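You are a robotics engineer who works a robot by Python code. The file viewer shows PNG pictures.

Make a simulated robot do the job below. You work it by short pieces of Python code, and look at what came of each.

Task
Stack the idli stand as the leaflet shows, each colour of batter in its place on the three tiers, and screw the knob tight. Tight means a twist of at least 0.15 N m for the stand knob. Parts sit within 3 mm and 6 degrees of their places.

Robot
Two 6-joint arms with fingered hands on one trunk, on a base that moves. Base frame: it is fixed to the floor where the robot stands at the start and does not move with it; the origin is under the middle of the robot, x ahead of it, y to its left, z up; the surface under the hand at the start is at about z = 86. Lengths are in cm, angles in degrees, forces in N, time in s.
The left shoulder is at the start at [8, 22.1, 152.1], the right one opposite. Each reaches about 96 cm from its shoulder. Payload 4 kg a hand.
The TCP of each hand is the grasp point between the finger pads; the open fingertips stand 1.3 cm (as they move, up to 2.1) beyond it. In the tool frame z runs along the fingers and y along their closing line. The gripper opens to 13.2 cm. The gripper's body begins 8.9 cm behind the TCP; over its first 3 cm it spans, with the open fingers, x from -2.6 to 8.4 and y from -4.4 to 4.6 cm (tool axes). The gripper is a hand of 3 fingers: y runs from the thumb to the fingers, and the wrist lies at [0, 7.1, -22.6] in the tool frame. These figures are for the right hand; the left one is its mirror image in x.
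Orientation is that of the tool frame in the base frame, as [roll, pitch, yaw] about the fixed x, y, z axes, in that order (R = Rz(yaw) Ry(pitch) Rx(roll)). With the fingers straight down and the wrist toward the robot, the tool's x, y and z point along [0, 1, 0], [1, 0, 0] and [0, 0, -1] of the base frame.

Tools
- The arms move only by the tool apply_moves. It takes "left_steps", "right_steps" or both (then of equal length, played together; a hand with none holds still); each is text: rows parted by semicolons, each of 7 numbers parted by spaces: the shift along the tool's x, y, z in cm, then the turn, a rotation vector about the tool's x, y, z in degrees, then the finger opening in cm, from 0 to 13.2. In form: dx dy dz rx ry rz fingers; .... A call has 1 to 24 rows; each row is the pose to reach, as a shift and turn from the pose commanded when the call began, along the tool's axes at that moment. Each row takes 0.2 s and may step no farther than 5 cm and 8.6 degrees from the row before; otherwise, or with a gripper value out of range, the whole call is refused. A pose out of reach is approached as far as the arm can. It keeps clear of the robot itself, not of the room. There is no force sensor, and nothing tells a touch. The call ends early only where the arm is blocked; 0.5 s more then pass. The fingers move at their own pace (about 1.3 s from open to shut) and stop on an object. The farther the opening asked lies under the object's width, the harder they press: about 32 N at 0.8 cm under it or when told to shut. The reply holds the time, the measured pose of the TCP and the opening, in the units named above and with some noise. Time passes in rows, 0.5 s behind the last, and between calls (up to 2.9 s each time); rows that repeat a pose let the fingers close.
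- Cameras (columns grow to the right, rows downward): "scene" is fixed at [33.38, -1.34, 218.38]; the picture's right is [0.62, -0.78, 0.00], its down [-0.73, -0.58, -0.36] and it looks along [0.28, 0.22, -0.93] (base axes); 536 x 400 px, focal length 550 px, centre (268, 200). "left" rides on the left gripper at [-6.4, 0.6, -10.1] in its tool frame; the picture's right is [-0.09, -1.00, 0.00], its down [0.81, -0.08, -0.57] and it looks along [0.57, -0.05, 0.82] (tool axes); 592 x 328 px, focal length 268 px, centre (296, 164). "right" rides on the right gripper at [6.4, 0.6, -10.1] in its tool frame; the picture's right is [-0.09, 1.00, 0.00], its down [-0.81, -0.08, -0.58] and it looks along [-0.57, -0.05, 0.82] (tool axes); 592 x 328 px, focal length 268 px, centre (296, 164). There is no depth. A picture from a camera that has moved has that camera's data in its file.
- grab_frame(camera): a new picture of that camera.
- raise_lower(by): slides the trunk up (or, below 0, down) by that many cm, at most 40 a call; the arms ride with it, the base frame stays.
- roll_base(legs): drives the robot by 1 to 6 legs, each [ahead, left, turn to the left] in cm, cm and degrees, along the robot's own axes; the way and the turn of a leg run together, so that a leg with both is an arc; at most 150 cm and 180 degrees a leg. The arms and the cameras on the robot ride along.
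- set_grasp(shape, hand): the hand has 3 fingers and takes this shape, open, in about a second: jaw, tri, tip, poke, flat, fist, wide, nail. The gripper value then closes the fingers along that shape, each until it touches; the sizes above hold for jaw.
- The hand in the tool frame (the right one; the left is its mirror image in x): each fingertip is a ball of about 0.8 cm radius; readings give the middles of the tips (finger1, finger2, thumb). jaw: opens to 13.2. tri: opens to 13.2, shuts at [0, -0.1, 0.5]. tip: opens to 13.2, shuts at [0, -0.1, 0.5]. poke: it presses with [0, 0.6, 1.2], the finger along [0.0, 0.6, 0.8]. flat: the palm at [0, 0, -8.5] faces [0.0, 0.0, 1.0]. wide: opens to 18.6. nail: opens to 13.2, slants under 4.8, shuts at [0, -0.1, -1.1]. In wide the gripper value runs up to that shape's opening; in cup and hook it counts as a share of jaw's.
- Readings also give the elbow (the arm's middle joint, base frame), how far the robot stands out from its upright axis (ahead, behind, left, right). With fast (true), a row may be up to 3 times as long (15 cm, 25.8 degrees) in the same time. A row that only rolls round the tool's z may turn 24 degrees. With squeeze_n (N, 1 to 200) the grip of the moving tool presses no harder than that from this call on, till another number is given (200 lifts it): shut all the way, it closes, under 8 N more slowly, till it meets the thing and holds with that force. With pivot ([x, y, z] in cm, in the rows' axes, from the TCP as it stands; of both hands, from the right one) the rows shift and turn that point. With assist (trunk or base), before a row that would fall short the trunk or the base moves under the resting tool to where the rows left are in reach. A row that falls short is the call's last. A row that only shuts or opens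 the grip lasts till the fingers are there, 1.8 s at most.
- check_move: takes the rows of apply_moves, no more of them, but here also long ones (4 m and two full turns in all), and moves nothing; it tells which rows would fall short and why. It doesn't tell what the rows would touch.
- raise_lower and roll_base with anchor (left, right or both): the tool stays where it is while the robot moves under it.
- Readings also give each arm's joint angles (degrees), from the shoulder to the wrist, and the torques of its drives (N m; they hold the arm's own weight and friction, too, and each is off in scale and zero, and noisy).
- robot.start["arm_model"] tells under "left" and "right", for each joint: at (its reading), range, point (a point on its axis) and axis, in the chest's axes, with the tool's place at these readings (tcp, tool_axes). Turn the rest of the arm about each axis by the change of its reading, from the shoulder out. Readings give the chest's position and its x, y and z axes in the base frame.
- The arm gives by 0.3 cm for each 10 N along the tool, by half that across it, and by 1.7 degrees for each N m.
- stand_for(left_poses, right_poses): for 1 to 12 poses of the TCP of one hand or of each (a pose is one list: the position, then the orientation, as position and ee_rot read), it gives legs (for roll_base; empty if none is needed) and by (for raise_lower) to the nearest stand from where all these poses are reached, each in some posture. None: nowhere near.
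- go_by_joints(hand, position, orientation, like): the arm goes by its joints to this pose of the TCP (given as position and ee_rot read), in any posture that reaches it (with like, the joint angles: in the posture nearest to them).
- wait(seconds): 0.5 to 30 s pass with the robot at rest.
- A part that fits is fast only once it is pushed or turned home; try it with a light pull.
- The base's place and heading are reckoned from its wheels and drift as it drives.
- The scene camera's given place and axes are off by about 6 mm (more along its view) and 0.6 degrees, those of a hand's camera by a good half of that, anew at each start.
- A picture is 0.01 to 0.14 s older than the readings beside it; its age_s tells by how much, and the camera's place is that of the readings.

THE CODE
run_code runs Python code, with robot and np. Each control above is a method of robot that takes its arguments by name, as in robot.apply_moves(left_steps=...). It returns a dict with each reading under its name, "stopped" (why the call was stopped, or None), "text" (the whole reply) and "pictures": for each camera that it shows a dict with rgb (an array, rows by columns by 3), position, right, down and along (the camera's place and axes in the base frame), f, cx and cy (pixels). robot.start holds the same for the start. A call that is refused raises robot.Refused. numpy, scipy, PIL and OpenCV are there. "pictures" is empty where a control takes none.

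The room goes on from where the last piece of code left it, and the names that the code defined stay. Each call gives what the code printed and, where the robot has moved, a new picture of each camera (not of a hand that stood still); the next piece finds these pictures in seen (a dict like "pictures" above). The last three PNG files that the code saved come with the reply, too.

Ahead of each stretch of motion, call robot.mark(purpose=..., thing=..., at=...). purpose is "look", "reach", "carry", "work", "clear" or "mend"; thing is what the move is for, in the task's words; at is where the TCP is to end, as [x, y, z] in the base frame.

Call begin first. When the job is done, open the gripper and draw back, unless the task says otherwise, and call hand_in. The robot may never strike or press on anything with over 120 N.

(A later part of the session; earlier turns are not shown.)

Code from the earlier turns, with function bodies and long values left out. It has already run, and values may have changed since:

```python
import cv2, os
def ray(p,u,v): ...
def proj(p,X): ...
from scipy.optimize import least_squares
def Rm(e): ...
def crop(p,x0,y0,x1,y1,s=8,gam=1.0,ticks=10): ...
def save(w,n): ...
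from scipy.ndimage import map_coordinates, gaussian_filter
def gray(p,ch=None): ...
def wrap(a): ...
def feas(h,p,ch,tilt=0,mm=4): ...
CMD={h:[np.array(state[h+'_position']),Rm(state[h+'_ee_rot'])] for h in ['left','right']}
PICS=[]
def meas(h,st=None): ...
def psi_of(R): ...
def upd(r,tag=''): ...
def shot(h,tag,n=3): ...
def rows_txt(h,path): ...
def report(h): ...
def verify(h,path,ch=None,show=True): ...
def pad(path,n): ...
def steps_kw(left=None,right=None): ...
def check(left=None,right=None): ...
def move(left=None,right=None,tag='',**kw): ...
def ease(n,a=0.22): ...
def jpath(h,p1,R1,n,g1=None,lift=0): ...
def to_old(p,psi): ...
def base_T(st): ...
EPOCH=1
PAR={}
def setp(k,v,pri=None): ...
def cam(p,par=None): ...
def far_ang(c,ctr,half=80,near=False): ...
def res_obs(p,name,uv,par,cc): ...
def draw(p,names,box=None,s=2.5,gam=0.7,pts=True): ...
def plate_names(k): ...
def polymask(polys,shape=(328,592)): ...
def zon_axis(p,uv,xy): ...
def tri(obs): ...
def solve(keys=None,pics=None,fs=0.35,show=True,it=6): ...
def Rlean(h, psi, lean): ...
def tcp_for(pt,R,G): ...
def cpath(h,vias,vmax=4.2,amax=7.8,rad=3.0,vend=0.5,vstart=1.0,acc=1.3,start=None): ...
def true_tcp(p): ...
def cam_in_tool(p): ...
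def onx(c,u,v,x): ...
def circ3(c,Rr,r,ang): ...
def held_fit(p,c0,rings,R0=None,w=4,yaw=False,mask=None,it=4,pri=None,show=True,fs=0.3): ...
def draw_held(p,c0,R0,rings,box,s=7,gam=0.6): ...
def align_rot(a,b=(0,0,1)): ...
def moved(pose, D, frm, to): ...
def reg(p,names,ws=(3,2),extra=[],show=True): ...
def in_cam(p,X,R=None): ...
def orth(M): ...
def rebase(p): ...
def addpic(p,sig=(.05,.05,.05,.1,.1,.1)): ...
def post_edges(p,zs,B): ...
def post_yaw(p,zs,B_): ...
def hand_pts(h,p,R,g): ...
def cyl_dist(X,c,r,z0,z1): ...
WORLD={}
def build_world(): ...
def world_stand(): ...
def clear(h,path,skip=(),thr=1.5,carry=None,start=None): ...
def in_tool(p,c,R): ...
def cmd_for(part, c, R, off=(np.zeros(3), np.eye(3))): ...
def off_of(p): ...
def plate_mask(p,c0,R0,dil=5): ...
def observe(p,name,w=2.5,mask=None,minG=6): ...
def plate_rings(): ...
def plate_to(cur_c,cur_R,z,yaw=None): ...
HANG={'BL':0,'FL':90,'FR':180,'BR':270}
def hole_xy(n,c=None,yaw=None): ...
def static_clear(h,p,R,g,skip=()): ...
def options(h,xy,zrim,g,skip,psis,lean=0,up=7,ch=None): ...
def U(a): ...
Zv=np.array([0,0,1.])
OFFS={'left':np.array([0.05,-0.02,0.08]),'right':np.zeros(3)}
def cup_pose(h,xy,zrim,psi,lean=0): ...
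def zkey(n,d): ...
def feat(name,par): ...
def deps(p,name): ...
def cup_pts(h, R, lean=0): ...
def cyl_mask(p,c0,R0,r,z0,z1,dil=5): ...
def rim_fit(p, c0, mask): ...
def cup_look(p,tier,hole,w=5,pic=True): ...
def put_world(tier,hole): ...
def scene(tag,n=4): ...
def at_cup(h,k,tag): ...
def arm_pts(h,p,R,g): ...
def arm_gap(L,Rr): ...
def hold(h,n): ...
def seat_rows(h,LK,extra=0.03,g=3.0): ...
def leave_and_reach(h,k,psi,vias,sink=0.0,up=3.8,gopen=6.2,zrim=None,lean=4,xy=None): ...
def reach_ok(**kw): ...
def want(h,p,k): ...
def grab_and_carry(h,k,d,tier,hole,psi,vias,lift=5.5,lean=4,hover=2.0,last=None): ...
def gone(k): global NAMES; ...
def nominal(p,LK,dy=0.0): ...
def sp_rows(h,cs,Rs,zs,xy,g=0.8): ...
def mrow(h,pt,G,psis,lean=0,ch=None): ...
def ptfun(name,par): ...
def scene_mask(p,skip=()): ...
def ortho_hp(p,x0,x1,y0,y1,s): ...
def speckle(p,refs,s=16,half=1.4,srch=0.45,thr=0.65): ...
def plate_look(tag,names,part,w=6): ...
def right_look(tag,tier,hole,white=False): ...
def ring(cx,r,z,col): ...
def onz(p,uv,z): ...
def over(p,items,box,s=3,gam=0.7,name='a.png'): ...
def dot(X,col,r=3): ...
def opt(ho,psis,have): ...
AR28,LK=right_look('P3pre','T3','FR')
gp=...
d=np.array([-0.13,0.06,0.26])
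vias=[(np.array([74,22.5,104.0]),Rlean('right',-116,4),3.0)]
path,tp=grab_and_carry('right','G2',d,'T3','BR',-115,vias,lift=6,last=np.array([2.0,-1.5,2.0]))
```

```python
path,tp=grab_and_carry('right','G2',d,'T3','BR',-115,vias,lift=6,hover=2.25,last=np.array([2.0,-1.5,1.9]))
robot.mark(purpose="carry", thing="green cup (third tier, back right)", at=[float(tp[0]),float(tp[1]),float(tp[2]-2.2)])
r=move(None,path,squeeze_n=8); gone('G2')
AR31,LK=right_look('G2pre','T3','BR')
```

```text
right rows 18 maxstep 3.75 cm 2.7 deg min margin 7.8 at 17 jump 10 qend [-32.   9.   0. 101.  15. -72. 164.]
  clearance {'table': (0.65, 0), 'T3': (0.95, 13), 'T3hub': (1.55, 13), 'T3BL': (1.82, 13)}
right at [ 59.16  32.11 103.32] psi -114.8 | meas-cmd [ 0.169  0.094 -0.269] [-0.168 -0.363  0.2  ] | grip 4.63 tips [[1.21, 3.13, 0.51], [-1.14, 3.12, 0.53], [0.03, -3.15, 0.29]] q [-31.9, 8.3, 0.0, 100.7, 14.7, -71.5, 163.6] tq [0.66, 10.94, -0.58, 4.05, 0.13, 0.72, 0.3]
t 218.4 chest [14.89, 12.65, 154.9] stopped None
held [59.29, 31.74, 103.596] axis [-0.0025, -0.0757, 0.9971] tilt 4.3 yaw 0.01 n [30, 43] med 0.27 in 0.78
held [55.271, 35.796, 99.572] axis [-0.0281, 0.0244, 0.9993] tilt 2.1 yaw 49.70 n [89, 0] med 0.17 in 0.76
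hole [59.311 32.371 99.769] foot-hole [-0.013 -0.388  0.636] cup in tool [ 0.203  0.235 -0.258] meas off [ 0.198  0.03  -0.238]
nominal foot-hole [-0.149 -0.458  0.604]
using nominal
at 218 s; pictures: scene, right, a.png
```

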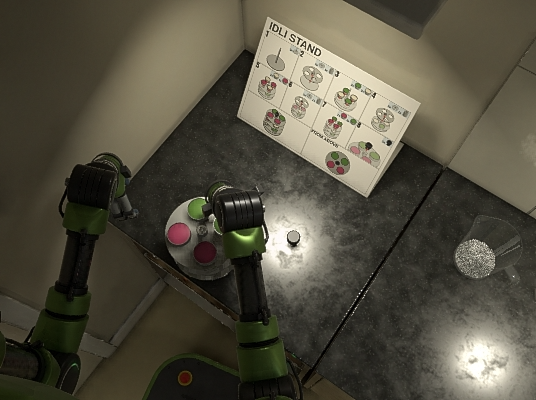

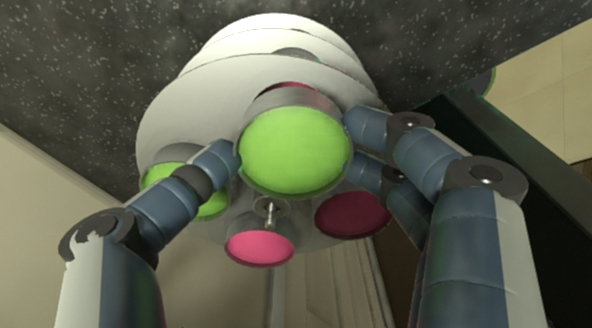

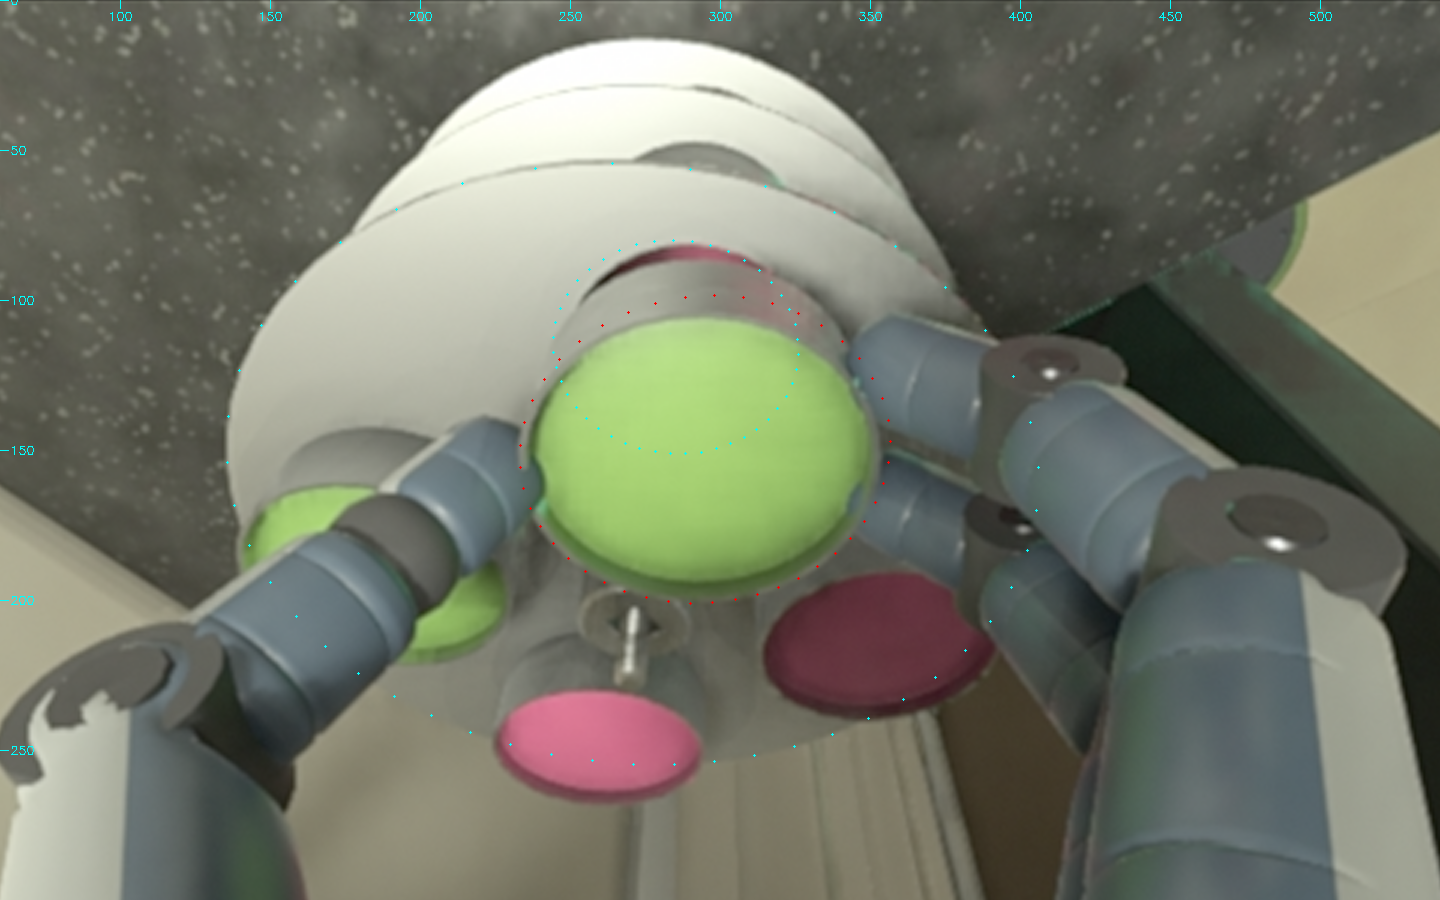

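```python
c_,Rc_,H_,Rp_,cp_=LK
p=AR31; c=cam(p)
Rp2=align_rot(Zv,Rp_[:,2])@Rm([0,0,46.7])
a=np.radians(HANG['BR']); H2=cp_+Rp2@[PAR['pitch'][0]*np.cos(a),PAR['pitch'][0]*np.sin(a),0]
g=gaussian_filter(gray(p),0.5)
pts=[]
for u in range(258,316,3):
    vv=np.arange(74,100,0.1); prof=map_coordinates(g,[vv-.5,np.full_like(vv,u)-.5],order=1); dd=np.gradient(prof); pts.append((u,vv[np.argmin(dd)]))
pts=np.array(pts)
def onplane(uv):
    dd=ray(c,*uv); o=c['position']; n=Rp2[:,2]; return o+dd*((cp_-o)@n)/(dd@n)
X=np.array([onplane(q) for q in pts])
s=least_squares(lambda x:np.linalg.norm(X[:,:2]-x,axis=1)-PAR['rh'][0],H2[:2],loss='soft_l1',f_scale=0.03); print(s.x,H2,np.abs(s.fun).max(), PAR['rh'])
w=crop(p,230,60,360,130,8,0.8)
for u,v in (proj(c,circ3(np.r_[s.x,H2[2]],Rp2,PAR['rh'][0],np.radians(np.arange(0,360,6))))-(230,60))*8: cv2.circle(w,(int(u),int(v)),2,(0,255,255),-1)
for u,v in (pts-(230,60))*8: cv2.circle(w,(int(u),int(v)),2,(255,0,0),-1)
save(w,'a.png')
LKb=(c_,Rc_,np.r_[s.x,H2[2]],Rp2,cp_); print('foot-hole',c_-3.2*Rc_[:,2]-LKb[2])
```

```text
[59.114 32.156] [59.126 32.164 99.769] 0.034980873081698505 [2.24]
foot-hole [ 0.048 -0.244  0.605]
at 218 s; pictures: a.png
```

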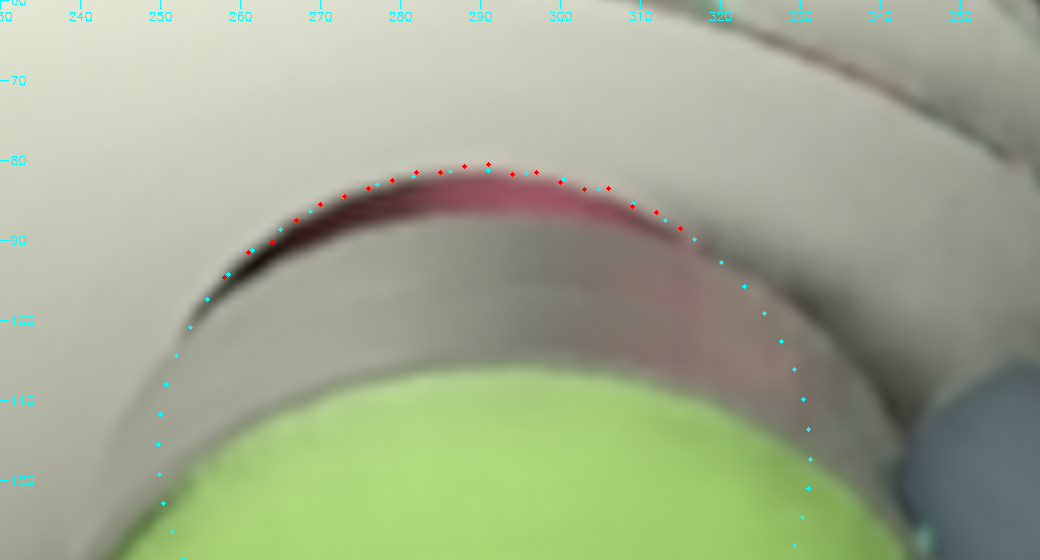

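```python
path=seat_rows('right',LKb,extra=-0.18)
verify('right',path)
r=move(None,path)
AR32,LK2=right_look('G2seat','T3','BR')
```

```text
right rows 5 maxstep 0.66 cm 1.1 deg min margin 7.4 at 0 jump 1 qend [-33.   8.   0.  98.  14. -69. 164.]
right at [ 59.05  32.32 101.24] psi -114.8 | meas-cmd [ 0.124  0.039 -0.13 ] [ 0.034 -0.622  0.212] | grip 4.63 tips [[1.21, 3.13, 0.51], [-1.14, 3.12, 0.53], [0.03, -3.15, 0.29]] q [-32.8, 7.8, 0.0, 97.7, 13.6, -67.8, 163.1] tq [1.23, 9.5, -0.63, 3.86, 0.2, 0.56, 0.29]
t 219.7 chest [14.9, 12.64, 154.9] stopped None
held [58.992, 32.167, 101.261] axis [0.0365, -0.0326, 0.9988] tilt 2.8 yaw 0.07 n [46, 36] med 0.23 in 0.84
held [55.181, 35.629, 99.625] axis [-0.0013, -0.0038, 1.0] tilt 0.2 yaw 49.83 n [89, 0] med 0.15 in 0.97
hole [59.231 32.21  99.617] foot-hole [-0.356  0.061 -1.552] cup in tool [-0.022  0.111 -0.002] meas off [ 0.131 -0.022 -0.112]
nominal foot-hole [-0.151 -0.114 -1.335]
using nominal
at 220 s; pictures: scene, right, a.png
```

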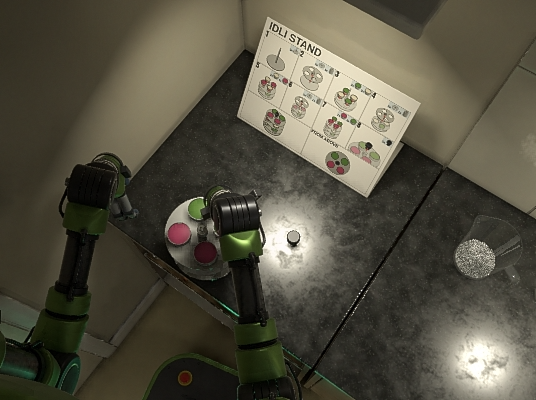

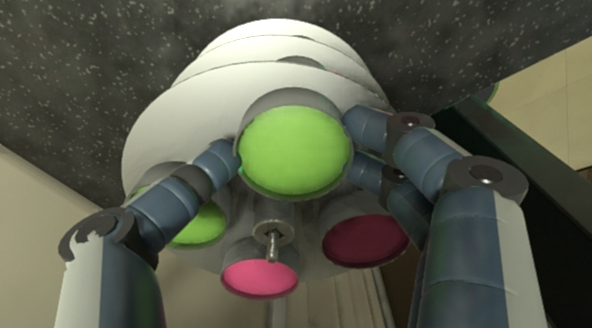

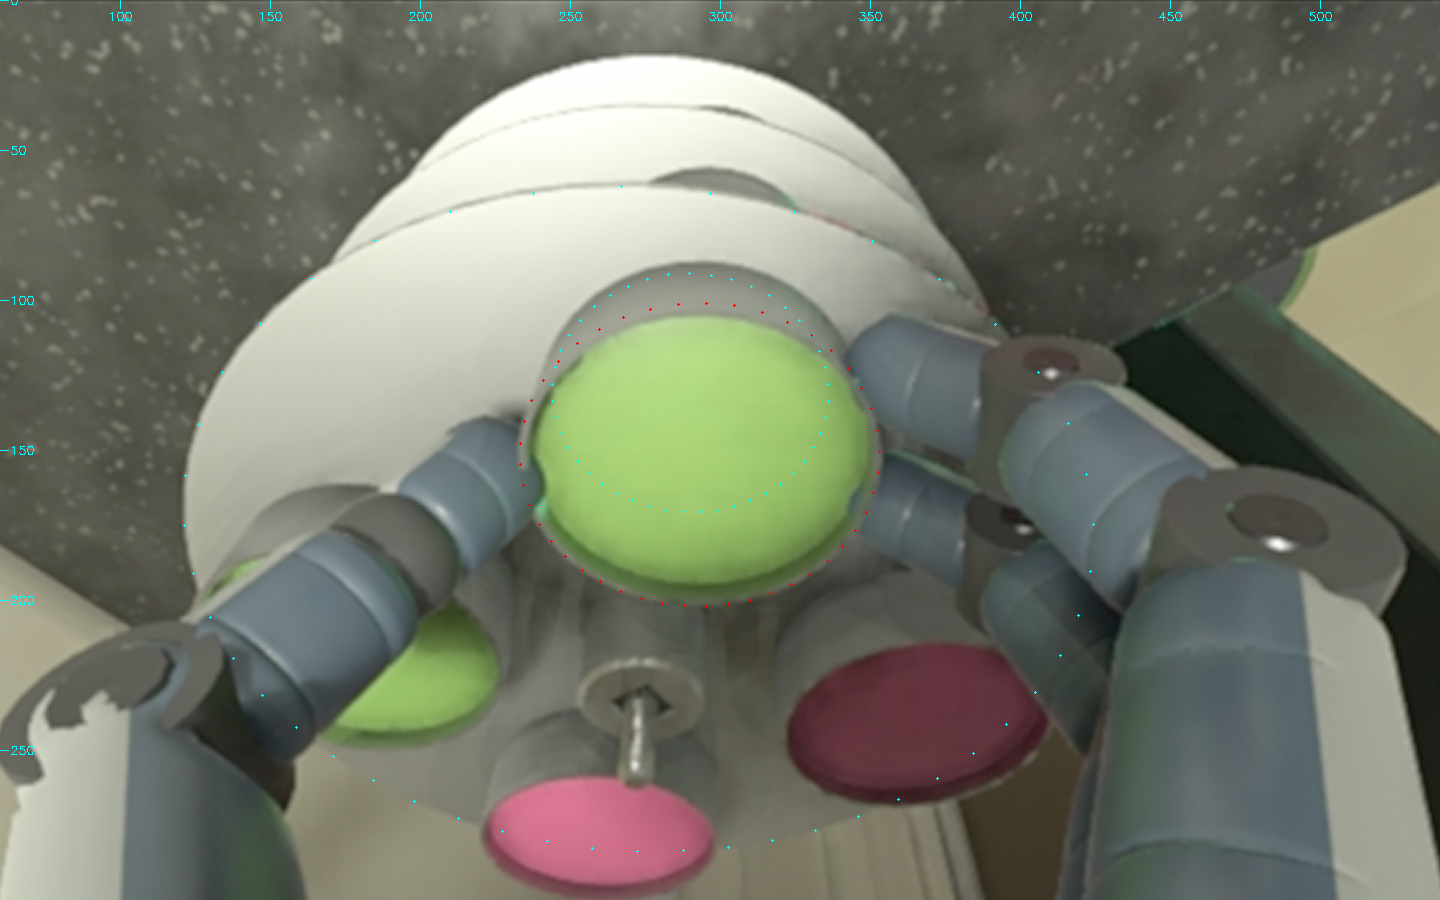

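```python
put_world('T3','BR')
def kview(p,s=10,half=32):
    u,v=proj(cam(p),np.array([[70,20.43,88.0]]))[0]; box=(int(u)-half,int(v)-half,int(u)+half,int(v)+half)
    w=crop(p,*box,s,0.5,10); return w,box
cands=[]
for q in PICS:
    if q.get('hand') in('left','right') and q.get('epoch')==EPOCH:
        c=cam(q); X=np.array([70,20.43,88.0]); dist=(X-c['position'])@c['along']
        if dist>3:
            u,v=proj(c,X[None])[0]
            if 30<u<560 and 30<v<300: cands.append((round(dist,1),q['hand'],q['tag'],int(u),int(v)))
print(sorted(cands))
ws=[]
for tag,h in (('atG2','right'),('atP1','right'),('atP2','left'),('PL2stud','left')):
    q=[x for x in PICS if x.get('tag')==tag and x.get('hand')==h][-1]; ws.append(kview(q,7,36)[0])
save(np.vstack([np.hstack(ws[:2]),np.hstack(ws[2:])]),'a.png')
```

```text
[(np.float64(16.4), 'right', 'atW3', 203, 217), (np.float64(16.8), 'left', 'atP2', 399, 206), (np.float64(16.8), 'right', 'atP1', 356, 226), (np.float64(19.6), 'right', 'atW2', 139, 260), (np.float64(20.0), 'right', 'atG3', 145, 267), (np.float64(20.3), 'right', 'atG2', 396, 279), (np.float64(25.5), 'left', 'G4seat', 142, 259), (np.float64(26.7), 'left', 'G4pre', 150, 247), (np.float64(28.2), 'left', 'S1down', 177, 224), (np.float64(29.9), 'left', 'PL1down', 192, 214), (np.float64(30.1), 'left', 'S2down', 252, 271), (np.float64(30.2), 'right', 'view1', 58, 142), (np.float64(31.8), 'left', 'PL3down', 338, 248), (np.float64(33.0), 'left', 'W4pre', 255, 293), (np.float64(33.7), 'left', 'gripS1', 126, 255), (np.float64(33.8), 'right', '23', 453, 285), (np.float64(34.1), 'left', 'atS1', 128, 251), (np.float64(35.6), 'left', 'P2seat', 276, 272), (np.float64(35.9), 'left', 'PL2down', 316, 218), (np.float64(36.1), 'left', 'S1stud', 211, 145), (np.float64(36.2), 'left', 'PL1sq',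 215, 149), (np.float64(36.7), 'left', 'PL1stud', 215, 141), (np.float64(36.7), 'left', 'PL3sq', 334, 207), (np.float64(36.7), 'left', 'S2sq', 262, 217), (np.float64(36.9), 'left', 'PL2sq', 315, 211), (np.float64(37.0), 'left', 'P2pre', 278, 258), (np.float64(37.4), 'left', 'S1over', 211, 108), (np.float64(37.5), 'left', 'PL3stud', 335, 202), (np.float64(37.6), 'left', 'PL2stud', 315, 205), (np.float64(38.1), 'left', 'PL1over', 219, 126), (np.float64(39.3), 'left', 'S2over', 262, 199), (np.float64(39.4), 'left', 'P4seat', 279, 239), (np.float64(39.9), 'left', 'PL3over', 325, 186), (np.float64(40.2), 'left', 'PL2over', 314, 187), (np.float64(41.0), 'left', 'P4pre', 281, 229), (np.float64(42.3), 'left', 'view1', 224, 205), (np.float64(47.0), 'right', '22', 409, 190)]
at 220 s; pictures: a.png
```

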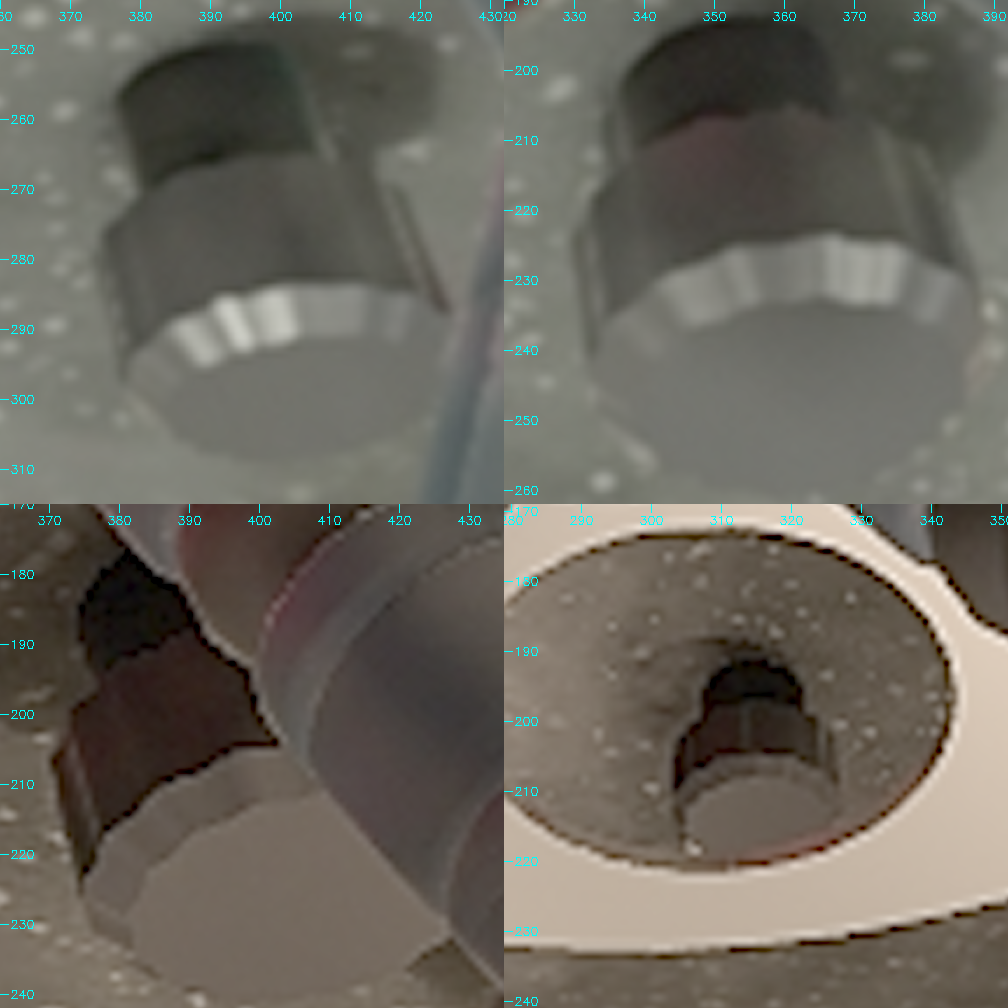

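```python
def kover(rings,xy=(70,20.43)):
    ws=[]
    for tag,h in (('atG2','right'),('atP1','right'),('atP2','left'),('atW3','right')):
        q=[x for x in PICS if x.get('tag')==tag and x.get('hand')==h][-1]; w,box=kview(q,7,40)
        for r_,z,col in rings:
            for u,v in (proj(cam(q),circ3(np.array([*xy,z]),np.eye(3),r_,np.radians(np.arange(0,360,10))))-box[:2])*7: cv2.circle(w,(int(u),int(v)),1,col,-1)
        ws.append(w)
    save(np.vstack([np.hstack(ws[:2]),np.hstack(ws[2:])]),'a.png')
kover([(1.05,86.2,(0,255,255)),(1.62,87.6,(255,255,0)),(1.62,89.05,(255,0,0)),(1.3,89.35,(0,255,0))])
```

```text
at 220 s; pictures: a.png
```

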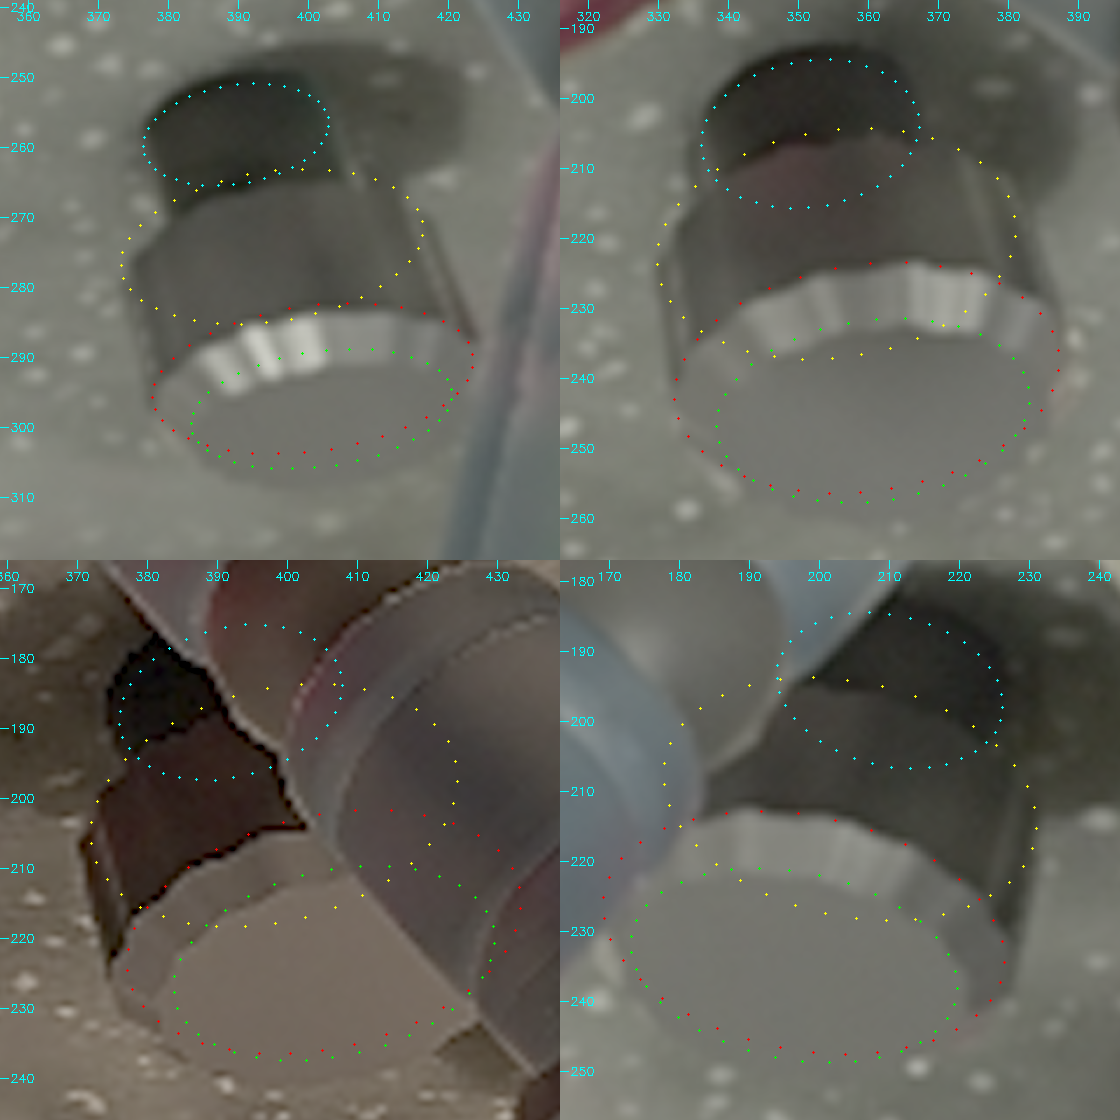

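```python
GK=np.array([0,0.09,0.47]); OFFS['right']=np.array([0.25,-0.1,-0.25])
p0,R0=CMD['right']; Rk=Rlean('right',-65,0); gp=tcp_for([70.0,20.43,88.42],Rk,GK)-OFFS['right']
rel=[(p0,R0,5.4),(p0,R0,5.9)]
path=rel+cpath('right',[(p0+[0,0,4.0],R0,5.9,2.0),(np.array([69.0,21.5,103.0]),Rlean('right',-85,1),5.2),(gp+[0,0,5.5],Rk,5.0),(gp,Rk,5.0,1.5)],start=rel[-1],rad=2.5)
verify('right',path); clear('right',path[1:],thr=2.5,start=path[1]); arm_gap(None,path)
if reach_ok(right=path):
    robot.mark(purpose="reach", thing="stand knob", at=[float(x) for x in gp])
    r=move(None,path)
    AR33=shot('right','atK'); addpic(AR33); S31=scene('31')
    def kdraw(p,ctr,R=np.eye(3),box=(230,70,360,220),s=7,gam=0.55,name='a.png',extra=()):
        # ctr: centre of the knob's top face
        w=crop(p,*box,s,gam,10)
        for r_,dz,col in [(1.1,-3.25,(0,255,255)),(1.62,-1.75,(255,255,0)),(1.62,-0.37,(255,0,0)),(1.37,0,(0,255,0))]:
            for u,v in (proj(cam(p),circ3(np.array(ctr)+R[:,2]*dz,R,r_,np.radians(np.arange(0,360,10))))-box[:2])*s: cv2.circle(w,(int(u),int(v)),1,col,-1)
        for c_,r_,col in extra:
            for u,v in (proj(cam(p),circ3(np.array(c_,float),np.eye(3),r_,np.radians(np.arange(0,360,10))))-box[:2])*s: cv2.circle(w,(int(u),int(v)),1,col,-1)
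        if name: save(w,name)
        return w
    kdraw(AR33,[70,20.43,89.45]); save(crop(S31,155,185,255,290,8,0.8),'b.png')
    t,R=true_tcp(AR33); print('knob - G',np.array([70,20.43,88.4])-(t+R@GK))
```

```text
right rows 16 maxstep 3.77 cm 7.6 deg min margin 7.3 at 3 jump 12 qend [-10.  19.   0.  63.  40. -84.  85.]
  clearance {'T3BR': (0.19, 0), 'T3BL': (0.38, 0), 'T3': (0.42, 0), 'knob': (0.64, 14), 'table': (1.61, 14), 'T3FR': (1.71, 0)}
  arm gap 13.6 at 3
right at [69.91 20.36 89.13] psi -65.0 | meas-cmd [ 0.198 -0.252 -0.01 ] [-0.006 -0.224 -0.   ] | grip 5.01 tips [[1.19, 3.31, 0.55], [-1.18, 3.24, 0.53], [0.0, -3.38, 0.44]] q [-9.4, 18.6, 0.0, 62.7, 40.2, -83.2, 84.1] tq [1.03, 12.64, -0.47, 3.57, 0.41, 0.04, 0.23]
t 224.1 chest [15.01, 12.64, 154.94] stopped None
knob - G [ 0.033  0.169 -0.228]
at 224 s; pictures: scene, right, a.png, b.png
```

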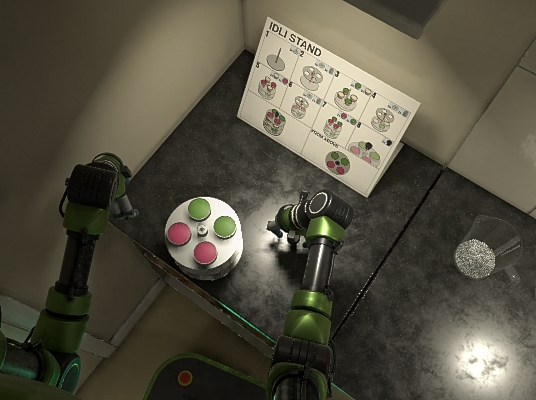

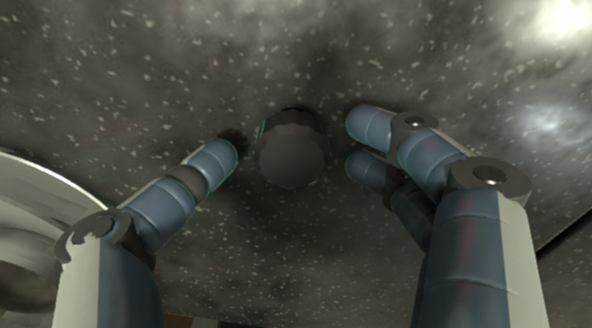

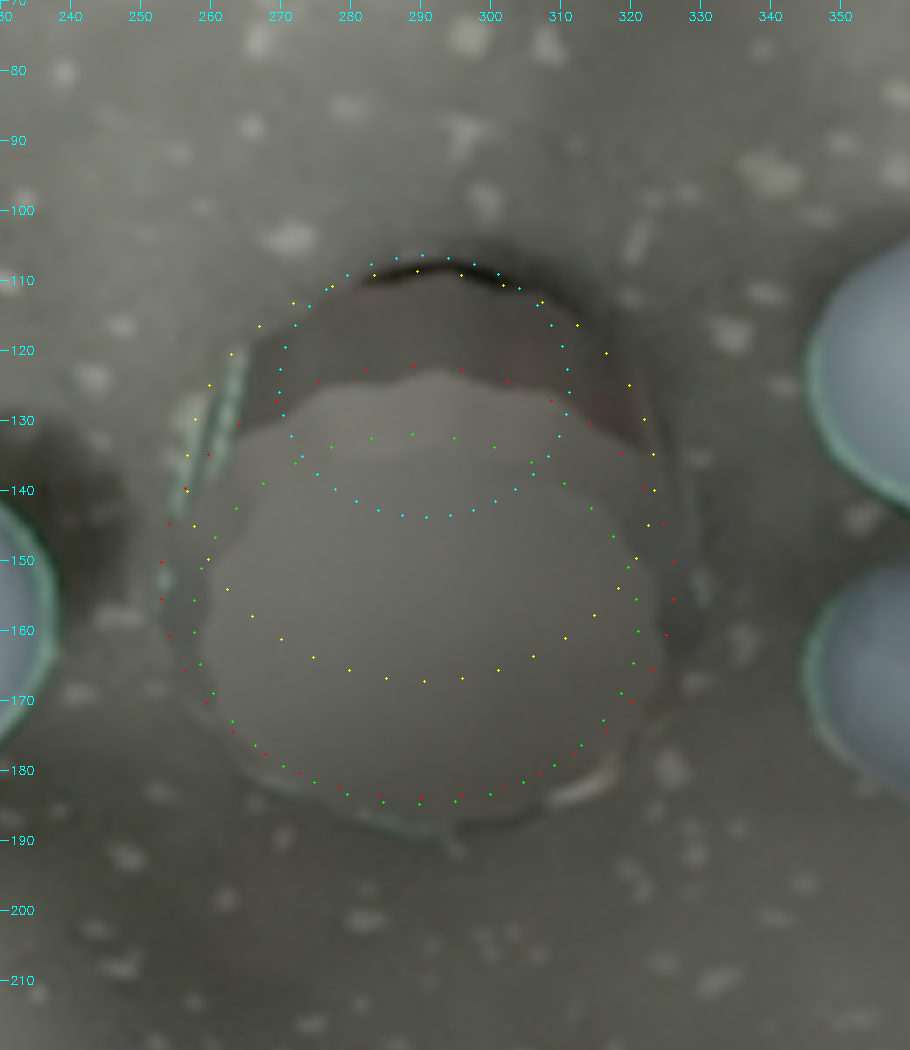

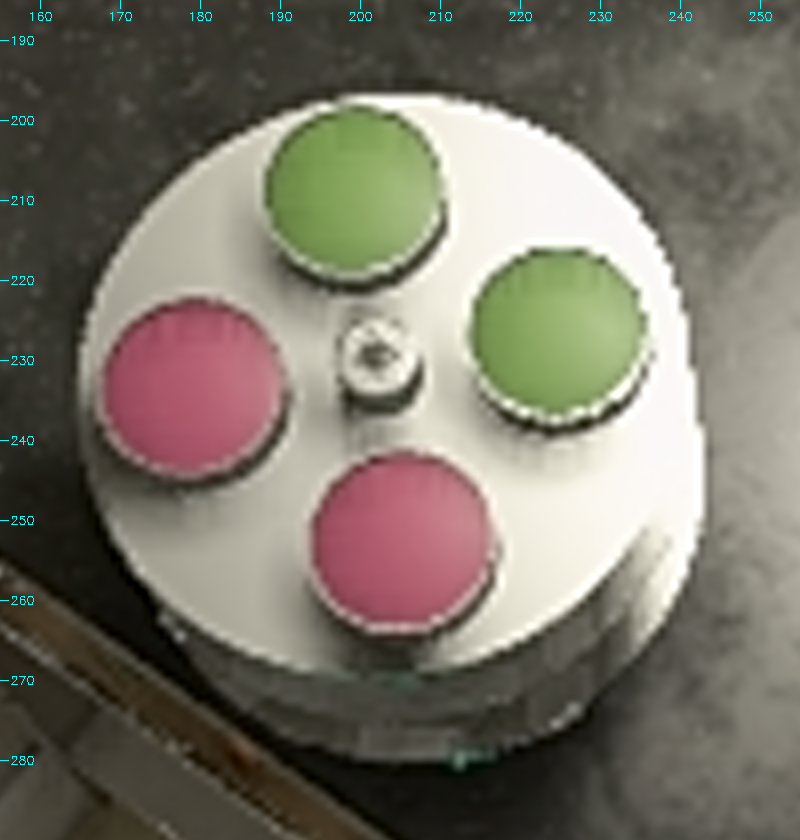

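```python
p1=CMD['right'][0]+[0.0,0.04,-0.25]; R0=CMD['right'][1]
r=move(None,[(p1,R0,4.0),(p1,R0,1.6),(p1,R0,1.6),(p1,R0,1.6)],squeeze_n=10)
AR34=shot('right','gripK',6); addpic(AR34)
t,R=true_tcp(AR34); ktop=t+R@GK; ktop[2]=89.45; print(t,ktop)
kdraw(AR34,ktop)
```

```text
right at [69.97 20.45 88.81] psi -65.0 | meas-cmd [ 0.258 -0.202 -0.08 ] [ 0.036 -0.314 -0.   ] | grip 2.98 tips [[1.2, 2.01, 0.44], [-1.24, 2.22, 0.53], [-0.03, -2.17, 0.27]] q [-9.4, 19.0, 0.0, 61.7, 40.3, -82.5, 83.7] tq [1.07, 12.56, -0.52, 3.87, 0.34, -0.08, 0.28]
t 225.6 chest [15.01, 12.64, 154.94] stopped None
[69.952 20.479 88.763] [69.992 20.398 89.45 ]
at 226 s; pictures: scene, right, a.png
```

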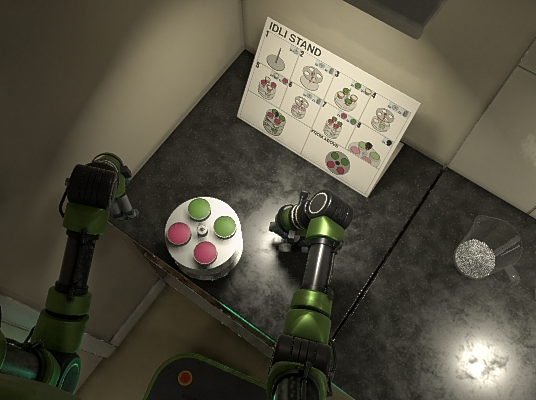

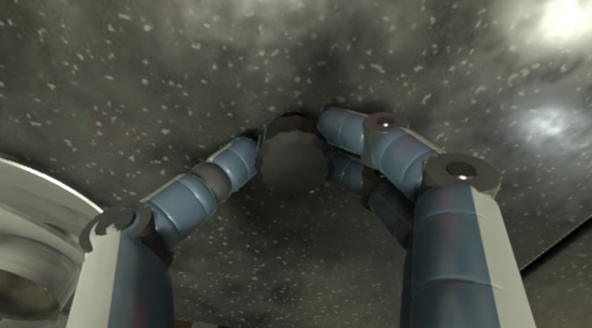

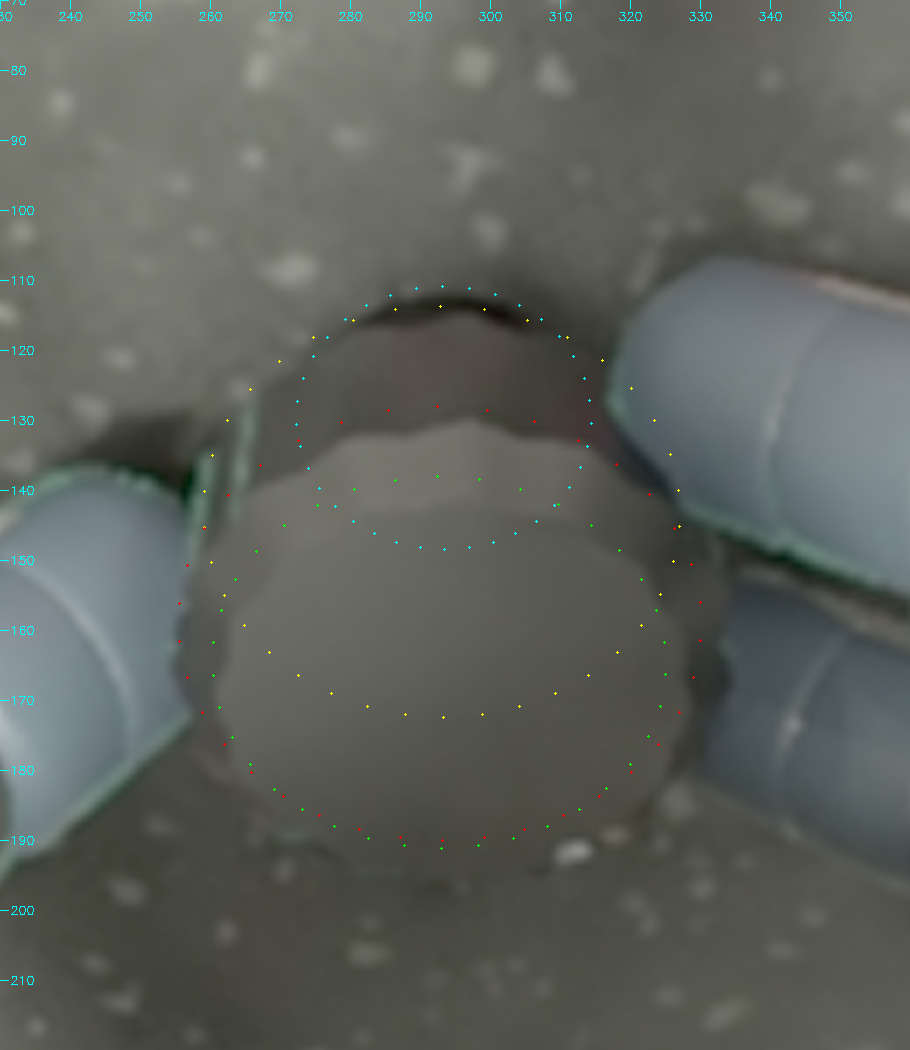

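```python
WORLD.pop('knob',None)
KT=np.array([-0.17,0.15,-0.72])   # knob top centre in the tool
OFFS['right']=np.array([0.1,-0.08,-0.22])
Rk=Rlean('right',-35,0); tp=tcp_for([*PAR['base'],104.4+3.25],Rk,KT)-OFFS['right']
p0,R0=CMD['right']
path=cpath('right',[(p0+[0,0,7],R0,1.6),(np.array([65,26,105.5]),Rlean('right',-55,0),1.6),(tp+[1.2,-1.2,0.9],Rk,1.6),(tp,Rk,1.6,1.5)],rad=3,vmax=4.0,acc=1.1)
kp=np.array([(*(KT+[r_*np.cos(a),r_*np.sin(a),z]),0.05) for r_,z in((0,3.25),(1.1,3.25),(1.62,1.75)) for a in np.radians(np.arange(0,360,30))])
verify('right',path); clear('right',path,thr=3,carry=(2.98,kp)); arm_gap(None,path)
if reach_ok(right=path):
    robot.mark(purpose="carry", thing="stand knob", at=[float(tp[0]),float(tp[1]),105.0])
    r=move(None,path)
    AR35=shot('right','Kover',6); addpic(AR35)
    t,R=true_tcp(AR35); ktop=t+R@KT; print(t,ktop)
    kdraw(AR35,ktop,box=(230,50,360,210),gam=0.7,extra=[((*PAR['base'],101.5),1.15,(255,0,255)),((*PAR['base'],99.6),1.15,(255,0,255))])
```

```text
right rows 12 maxstep 3.73 cm 5.9 deg min margin 3.9 at 9 jump 6 qend [ -34.   21.    0.   90.   43. -109.  100.]
  clearance {'table': (0.58, 0), 'stud': (1.32, 11), 'T3BR': (2.49, 7)}
  arm gap 7.0 at 11
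right at [ 55.17  35.84 106.85] psi -35.4 | meas-cmd [ 0.095 -0.075 -0.3  ] [-0.182 -0.606 -0.401] | grip 2.95 tips [[1.2, 2.01, 0.44], [-1.24, 2.22, 0.53], [-0.03, -2.17, 0.27]] q [-34.4, 20.5, 0.0, 90.1, 41.9, -108.5, 99.8] tq [1.62, 13.02, -0.61, 3.82, 0.38, 0.05, 0.3]
t 229.2 chest [14.99, 12.7, 154.84] stopped None
[ 55.158  35.866 106.964] [ 55.175  35.643 107.685]
at 229 s; pictures: scene, right, a.png
```

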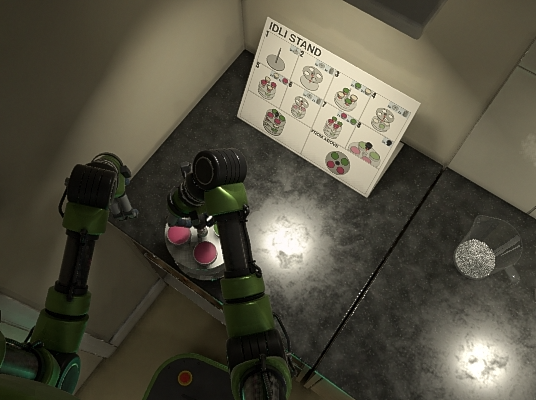

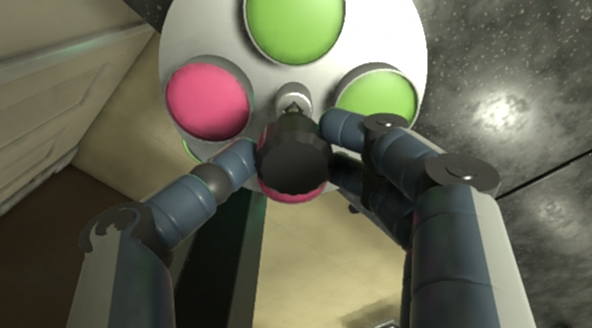

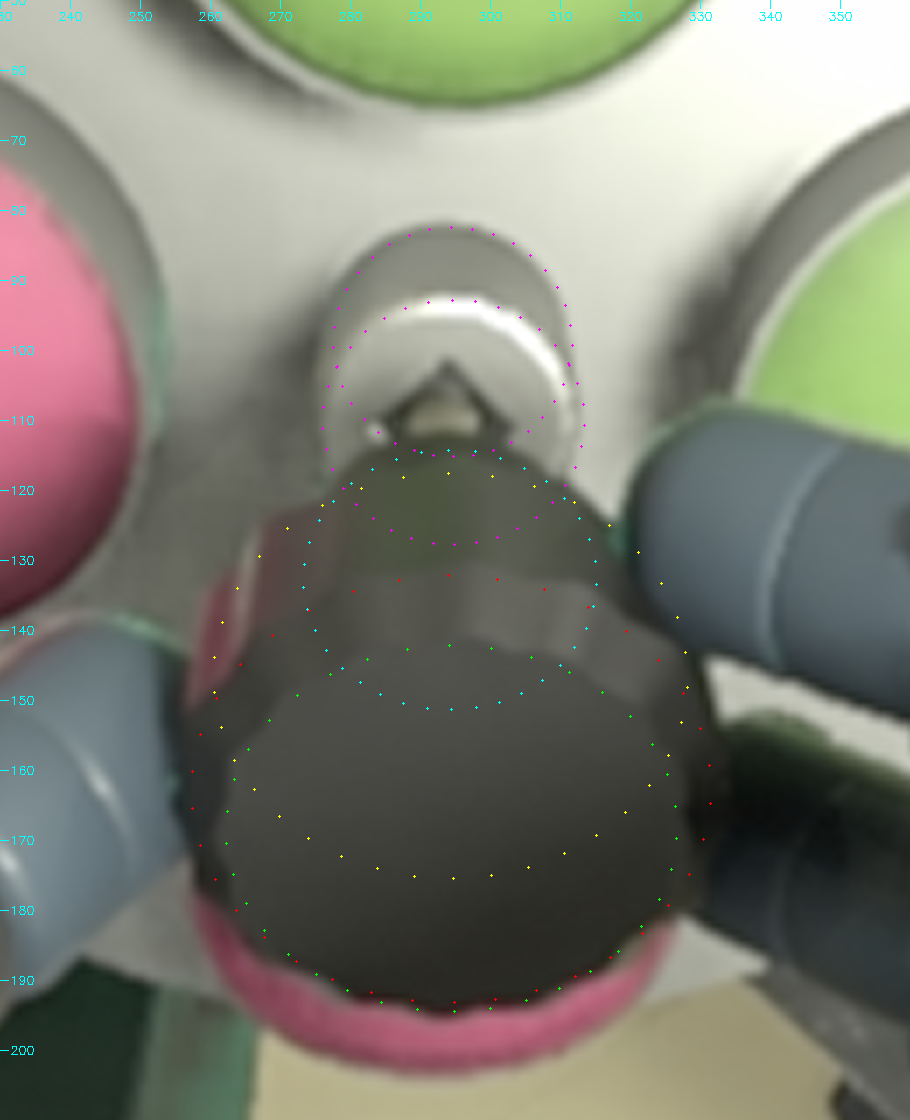

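```python
p=AR35; c=cam(p); t,R=true_tcp(p)
MK=np.zeros((328,592),bool); MK[108:,:]=True; MK[:,:158]=True
cp,Rp=held_fit(p,np.r_[PAR['base'],99.6],plate_rings()[:1],Rm([0,0,46.8]),w=4,mask=MK,it=4)
g=gaussian_filter(gray(p),0.5)
def arc_pts(p,us,v0,v1,sign):
    g=gaussian_filter(gray(p),0.5); out=[]
    for u in us:
        vv=np.arange(v0(u) if callable(v0) else v0,v1(u) if callable(v1) else v1,0.1); prof=map_coordinates(g,[vv-.5,np.full_like(vv,u)-.5],order=1); dd=sign*np.gradient(prof); out.append((u,vv[np.argmax(dd)]))
    return np.array(out)
def circ_on(p,pts,z,r_,x0):
    X=np.array([onz(p,q,z) for q in pts]); s=least_squares(lambda x:np.linalg.norm(X[:,:2]-x,axis=1)-r_,x0,loss='soft_l1',f_scale=0.02); return s.x,np.abs(s.fun).mean()
hb=arc_pts(p,np.arange(280,308,1.5),lambda u:79+(u-293.7)**2/38,lambda u:86+(u-293.7)**2/30,-1)
ft=arc_pts(p,np.r_[np.arange(280,286,1.0),np.arange(301,308,1.0),np.arange(289,299,2.)],lambda u:110.5+(u-293.5)**2/45,lambda u:115+(u-293.5)**2/30,-1)
zf=(t+R@(KT+[0,0,3.28]))[2]
for zz in (99.6,cp[2]): print('hub base',zz,circ_on(p,hb,zz,1.15,PAR['base']))
for r_ in (1.1,1.15): print('foot',zf,r_,circ_on(p,ft,zf,r_,PAR['base']))
w=crop(p,265,70,325,135,14,0.7)
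for u,v in (np.r_[hb,ft]-(265,70))*14: cv2.circle(w,(int(u),int(v)),2,(255,0,0),-1)
save(w,'a.png')
print('tool axes',R[:,0],R[:,1],R[:,2])
# neck radius from side pictures
for tag in ('atG2','atP1'):
    q=[x for x in PICS if x.get('tag')==tag and x.get('hand')=='right'][-1]; cc=cam(q); print(tag,(np.array([70,20.43,86.7])-cc['position'])@cc['along'],cc['f'])
```

```text
held [55.115, 35.693, 99.578] axis [-0.0312, -0.0099, 0.9995] tilt 1.9 yaw 46.81 n [55] med 0.12 in 0.98
hub base 99.6 (array([55.177, 35.72 ]), np.float64(0.019187007962779494))
hub base 99.57822096545928 (array([55.173, 35.715]), np.float64(0.019226384346754985))
foot 104.40521318338178 1.1 (array([55.214, 35.795]), np.float64(0.016623123219788736))
foot 104.40521318338178 1.15 (array([55.178, 35.755]), np.float64(0.015922609782629247))
tool axes [0.578 0.816 0.003] [ 0.816 -0.578  0.01 ] [ 0.01  -0.003 -1.   ]
atG2 21.34981524640491 268.1
atP1 17.84695481622285 268.1
at 229 s; pictures: a.png
```

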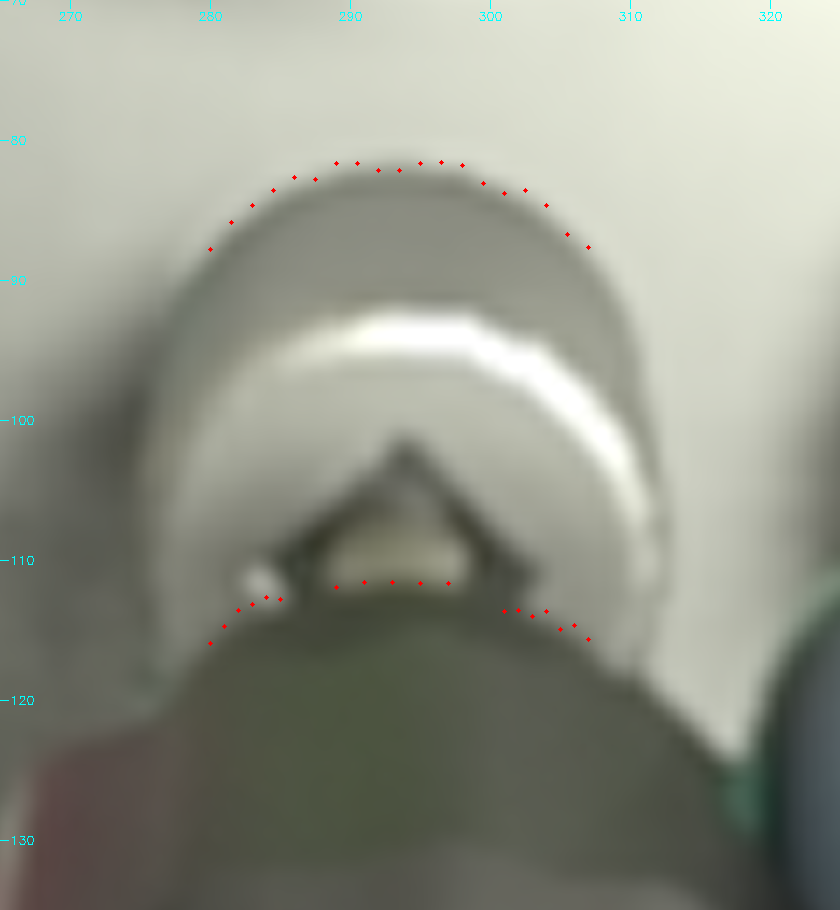

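```python
foot=np.array([55.19,35.77,104.4]); ax=np.array([-0.005,-0.022,1.0]); ax/=np.linalg.norm(ax)
D=align_rot(ax); tgt=np.array([55.15,35.71])
path=[(*moved(CMD['right'],D,foot,[*tgt,z]),1.6) for z in (103.9,103.45,103.15,102.9)]
verify('right',path)
r=move(None,path,squeeze_n=5)
AR36=shot('right','Kon',6); addpic(AR36)
t,R=true_tcp(AR36); ktop=t+R@KT; print(t,ktop)
kdraw(AR36,ktop,box=(230,50,360,210),gam=0.7,extra=[((55.175,35.72,101.5),1.15,(255,0,255)),((55.175,35.72,99.6),1.15,(255,0,255))])
```

```text
right rows 4 maxstep 0.50 cm 1.3 deg min margin 5.7 at 0 jump 1 qend [ -35.   21.    0.   87.   42. -108.   99.]
right at [ 55.16  35.87 105.3 ] psi -34.8 | meas-cmd [ 0.112 -0.046 -0.347] [ 0.04  -0.286  0.209] | grip 2.81 tips [[1.2, 2.01, 0.44], [-1.24, 2.22, 0.53], [-0.02, -2.3, 0.41]] q [-34.5, 20.7, 0.0, 87.2, 41.3, -107.6, 98.3] tq [0.67, 13.69, -0.73, 3.47, 0.29, 0.16, 0.28]
t 230.5 chest [14.99, 12.7, 154.84] stopped None
[ 55.154  35.801 105.356] [ 55.181  35.592 106.081]
at 230 s; pictures: scene, right, a.png
```

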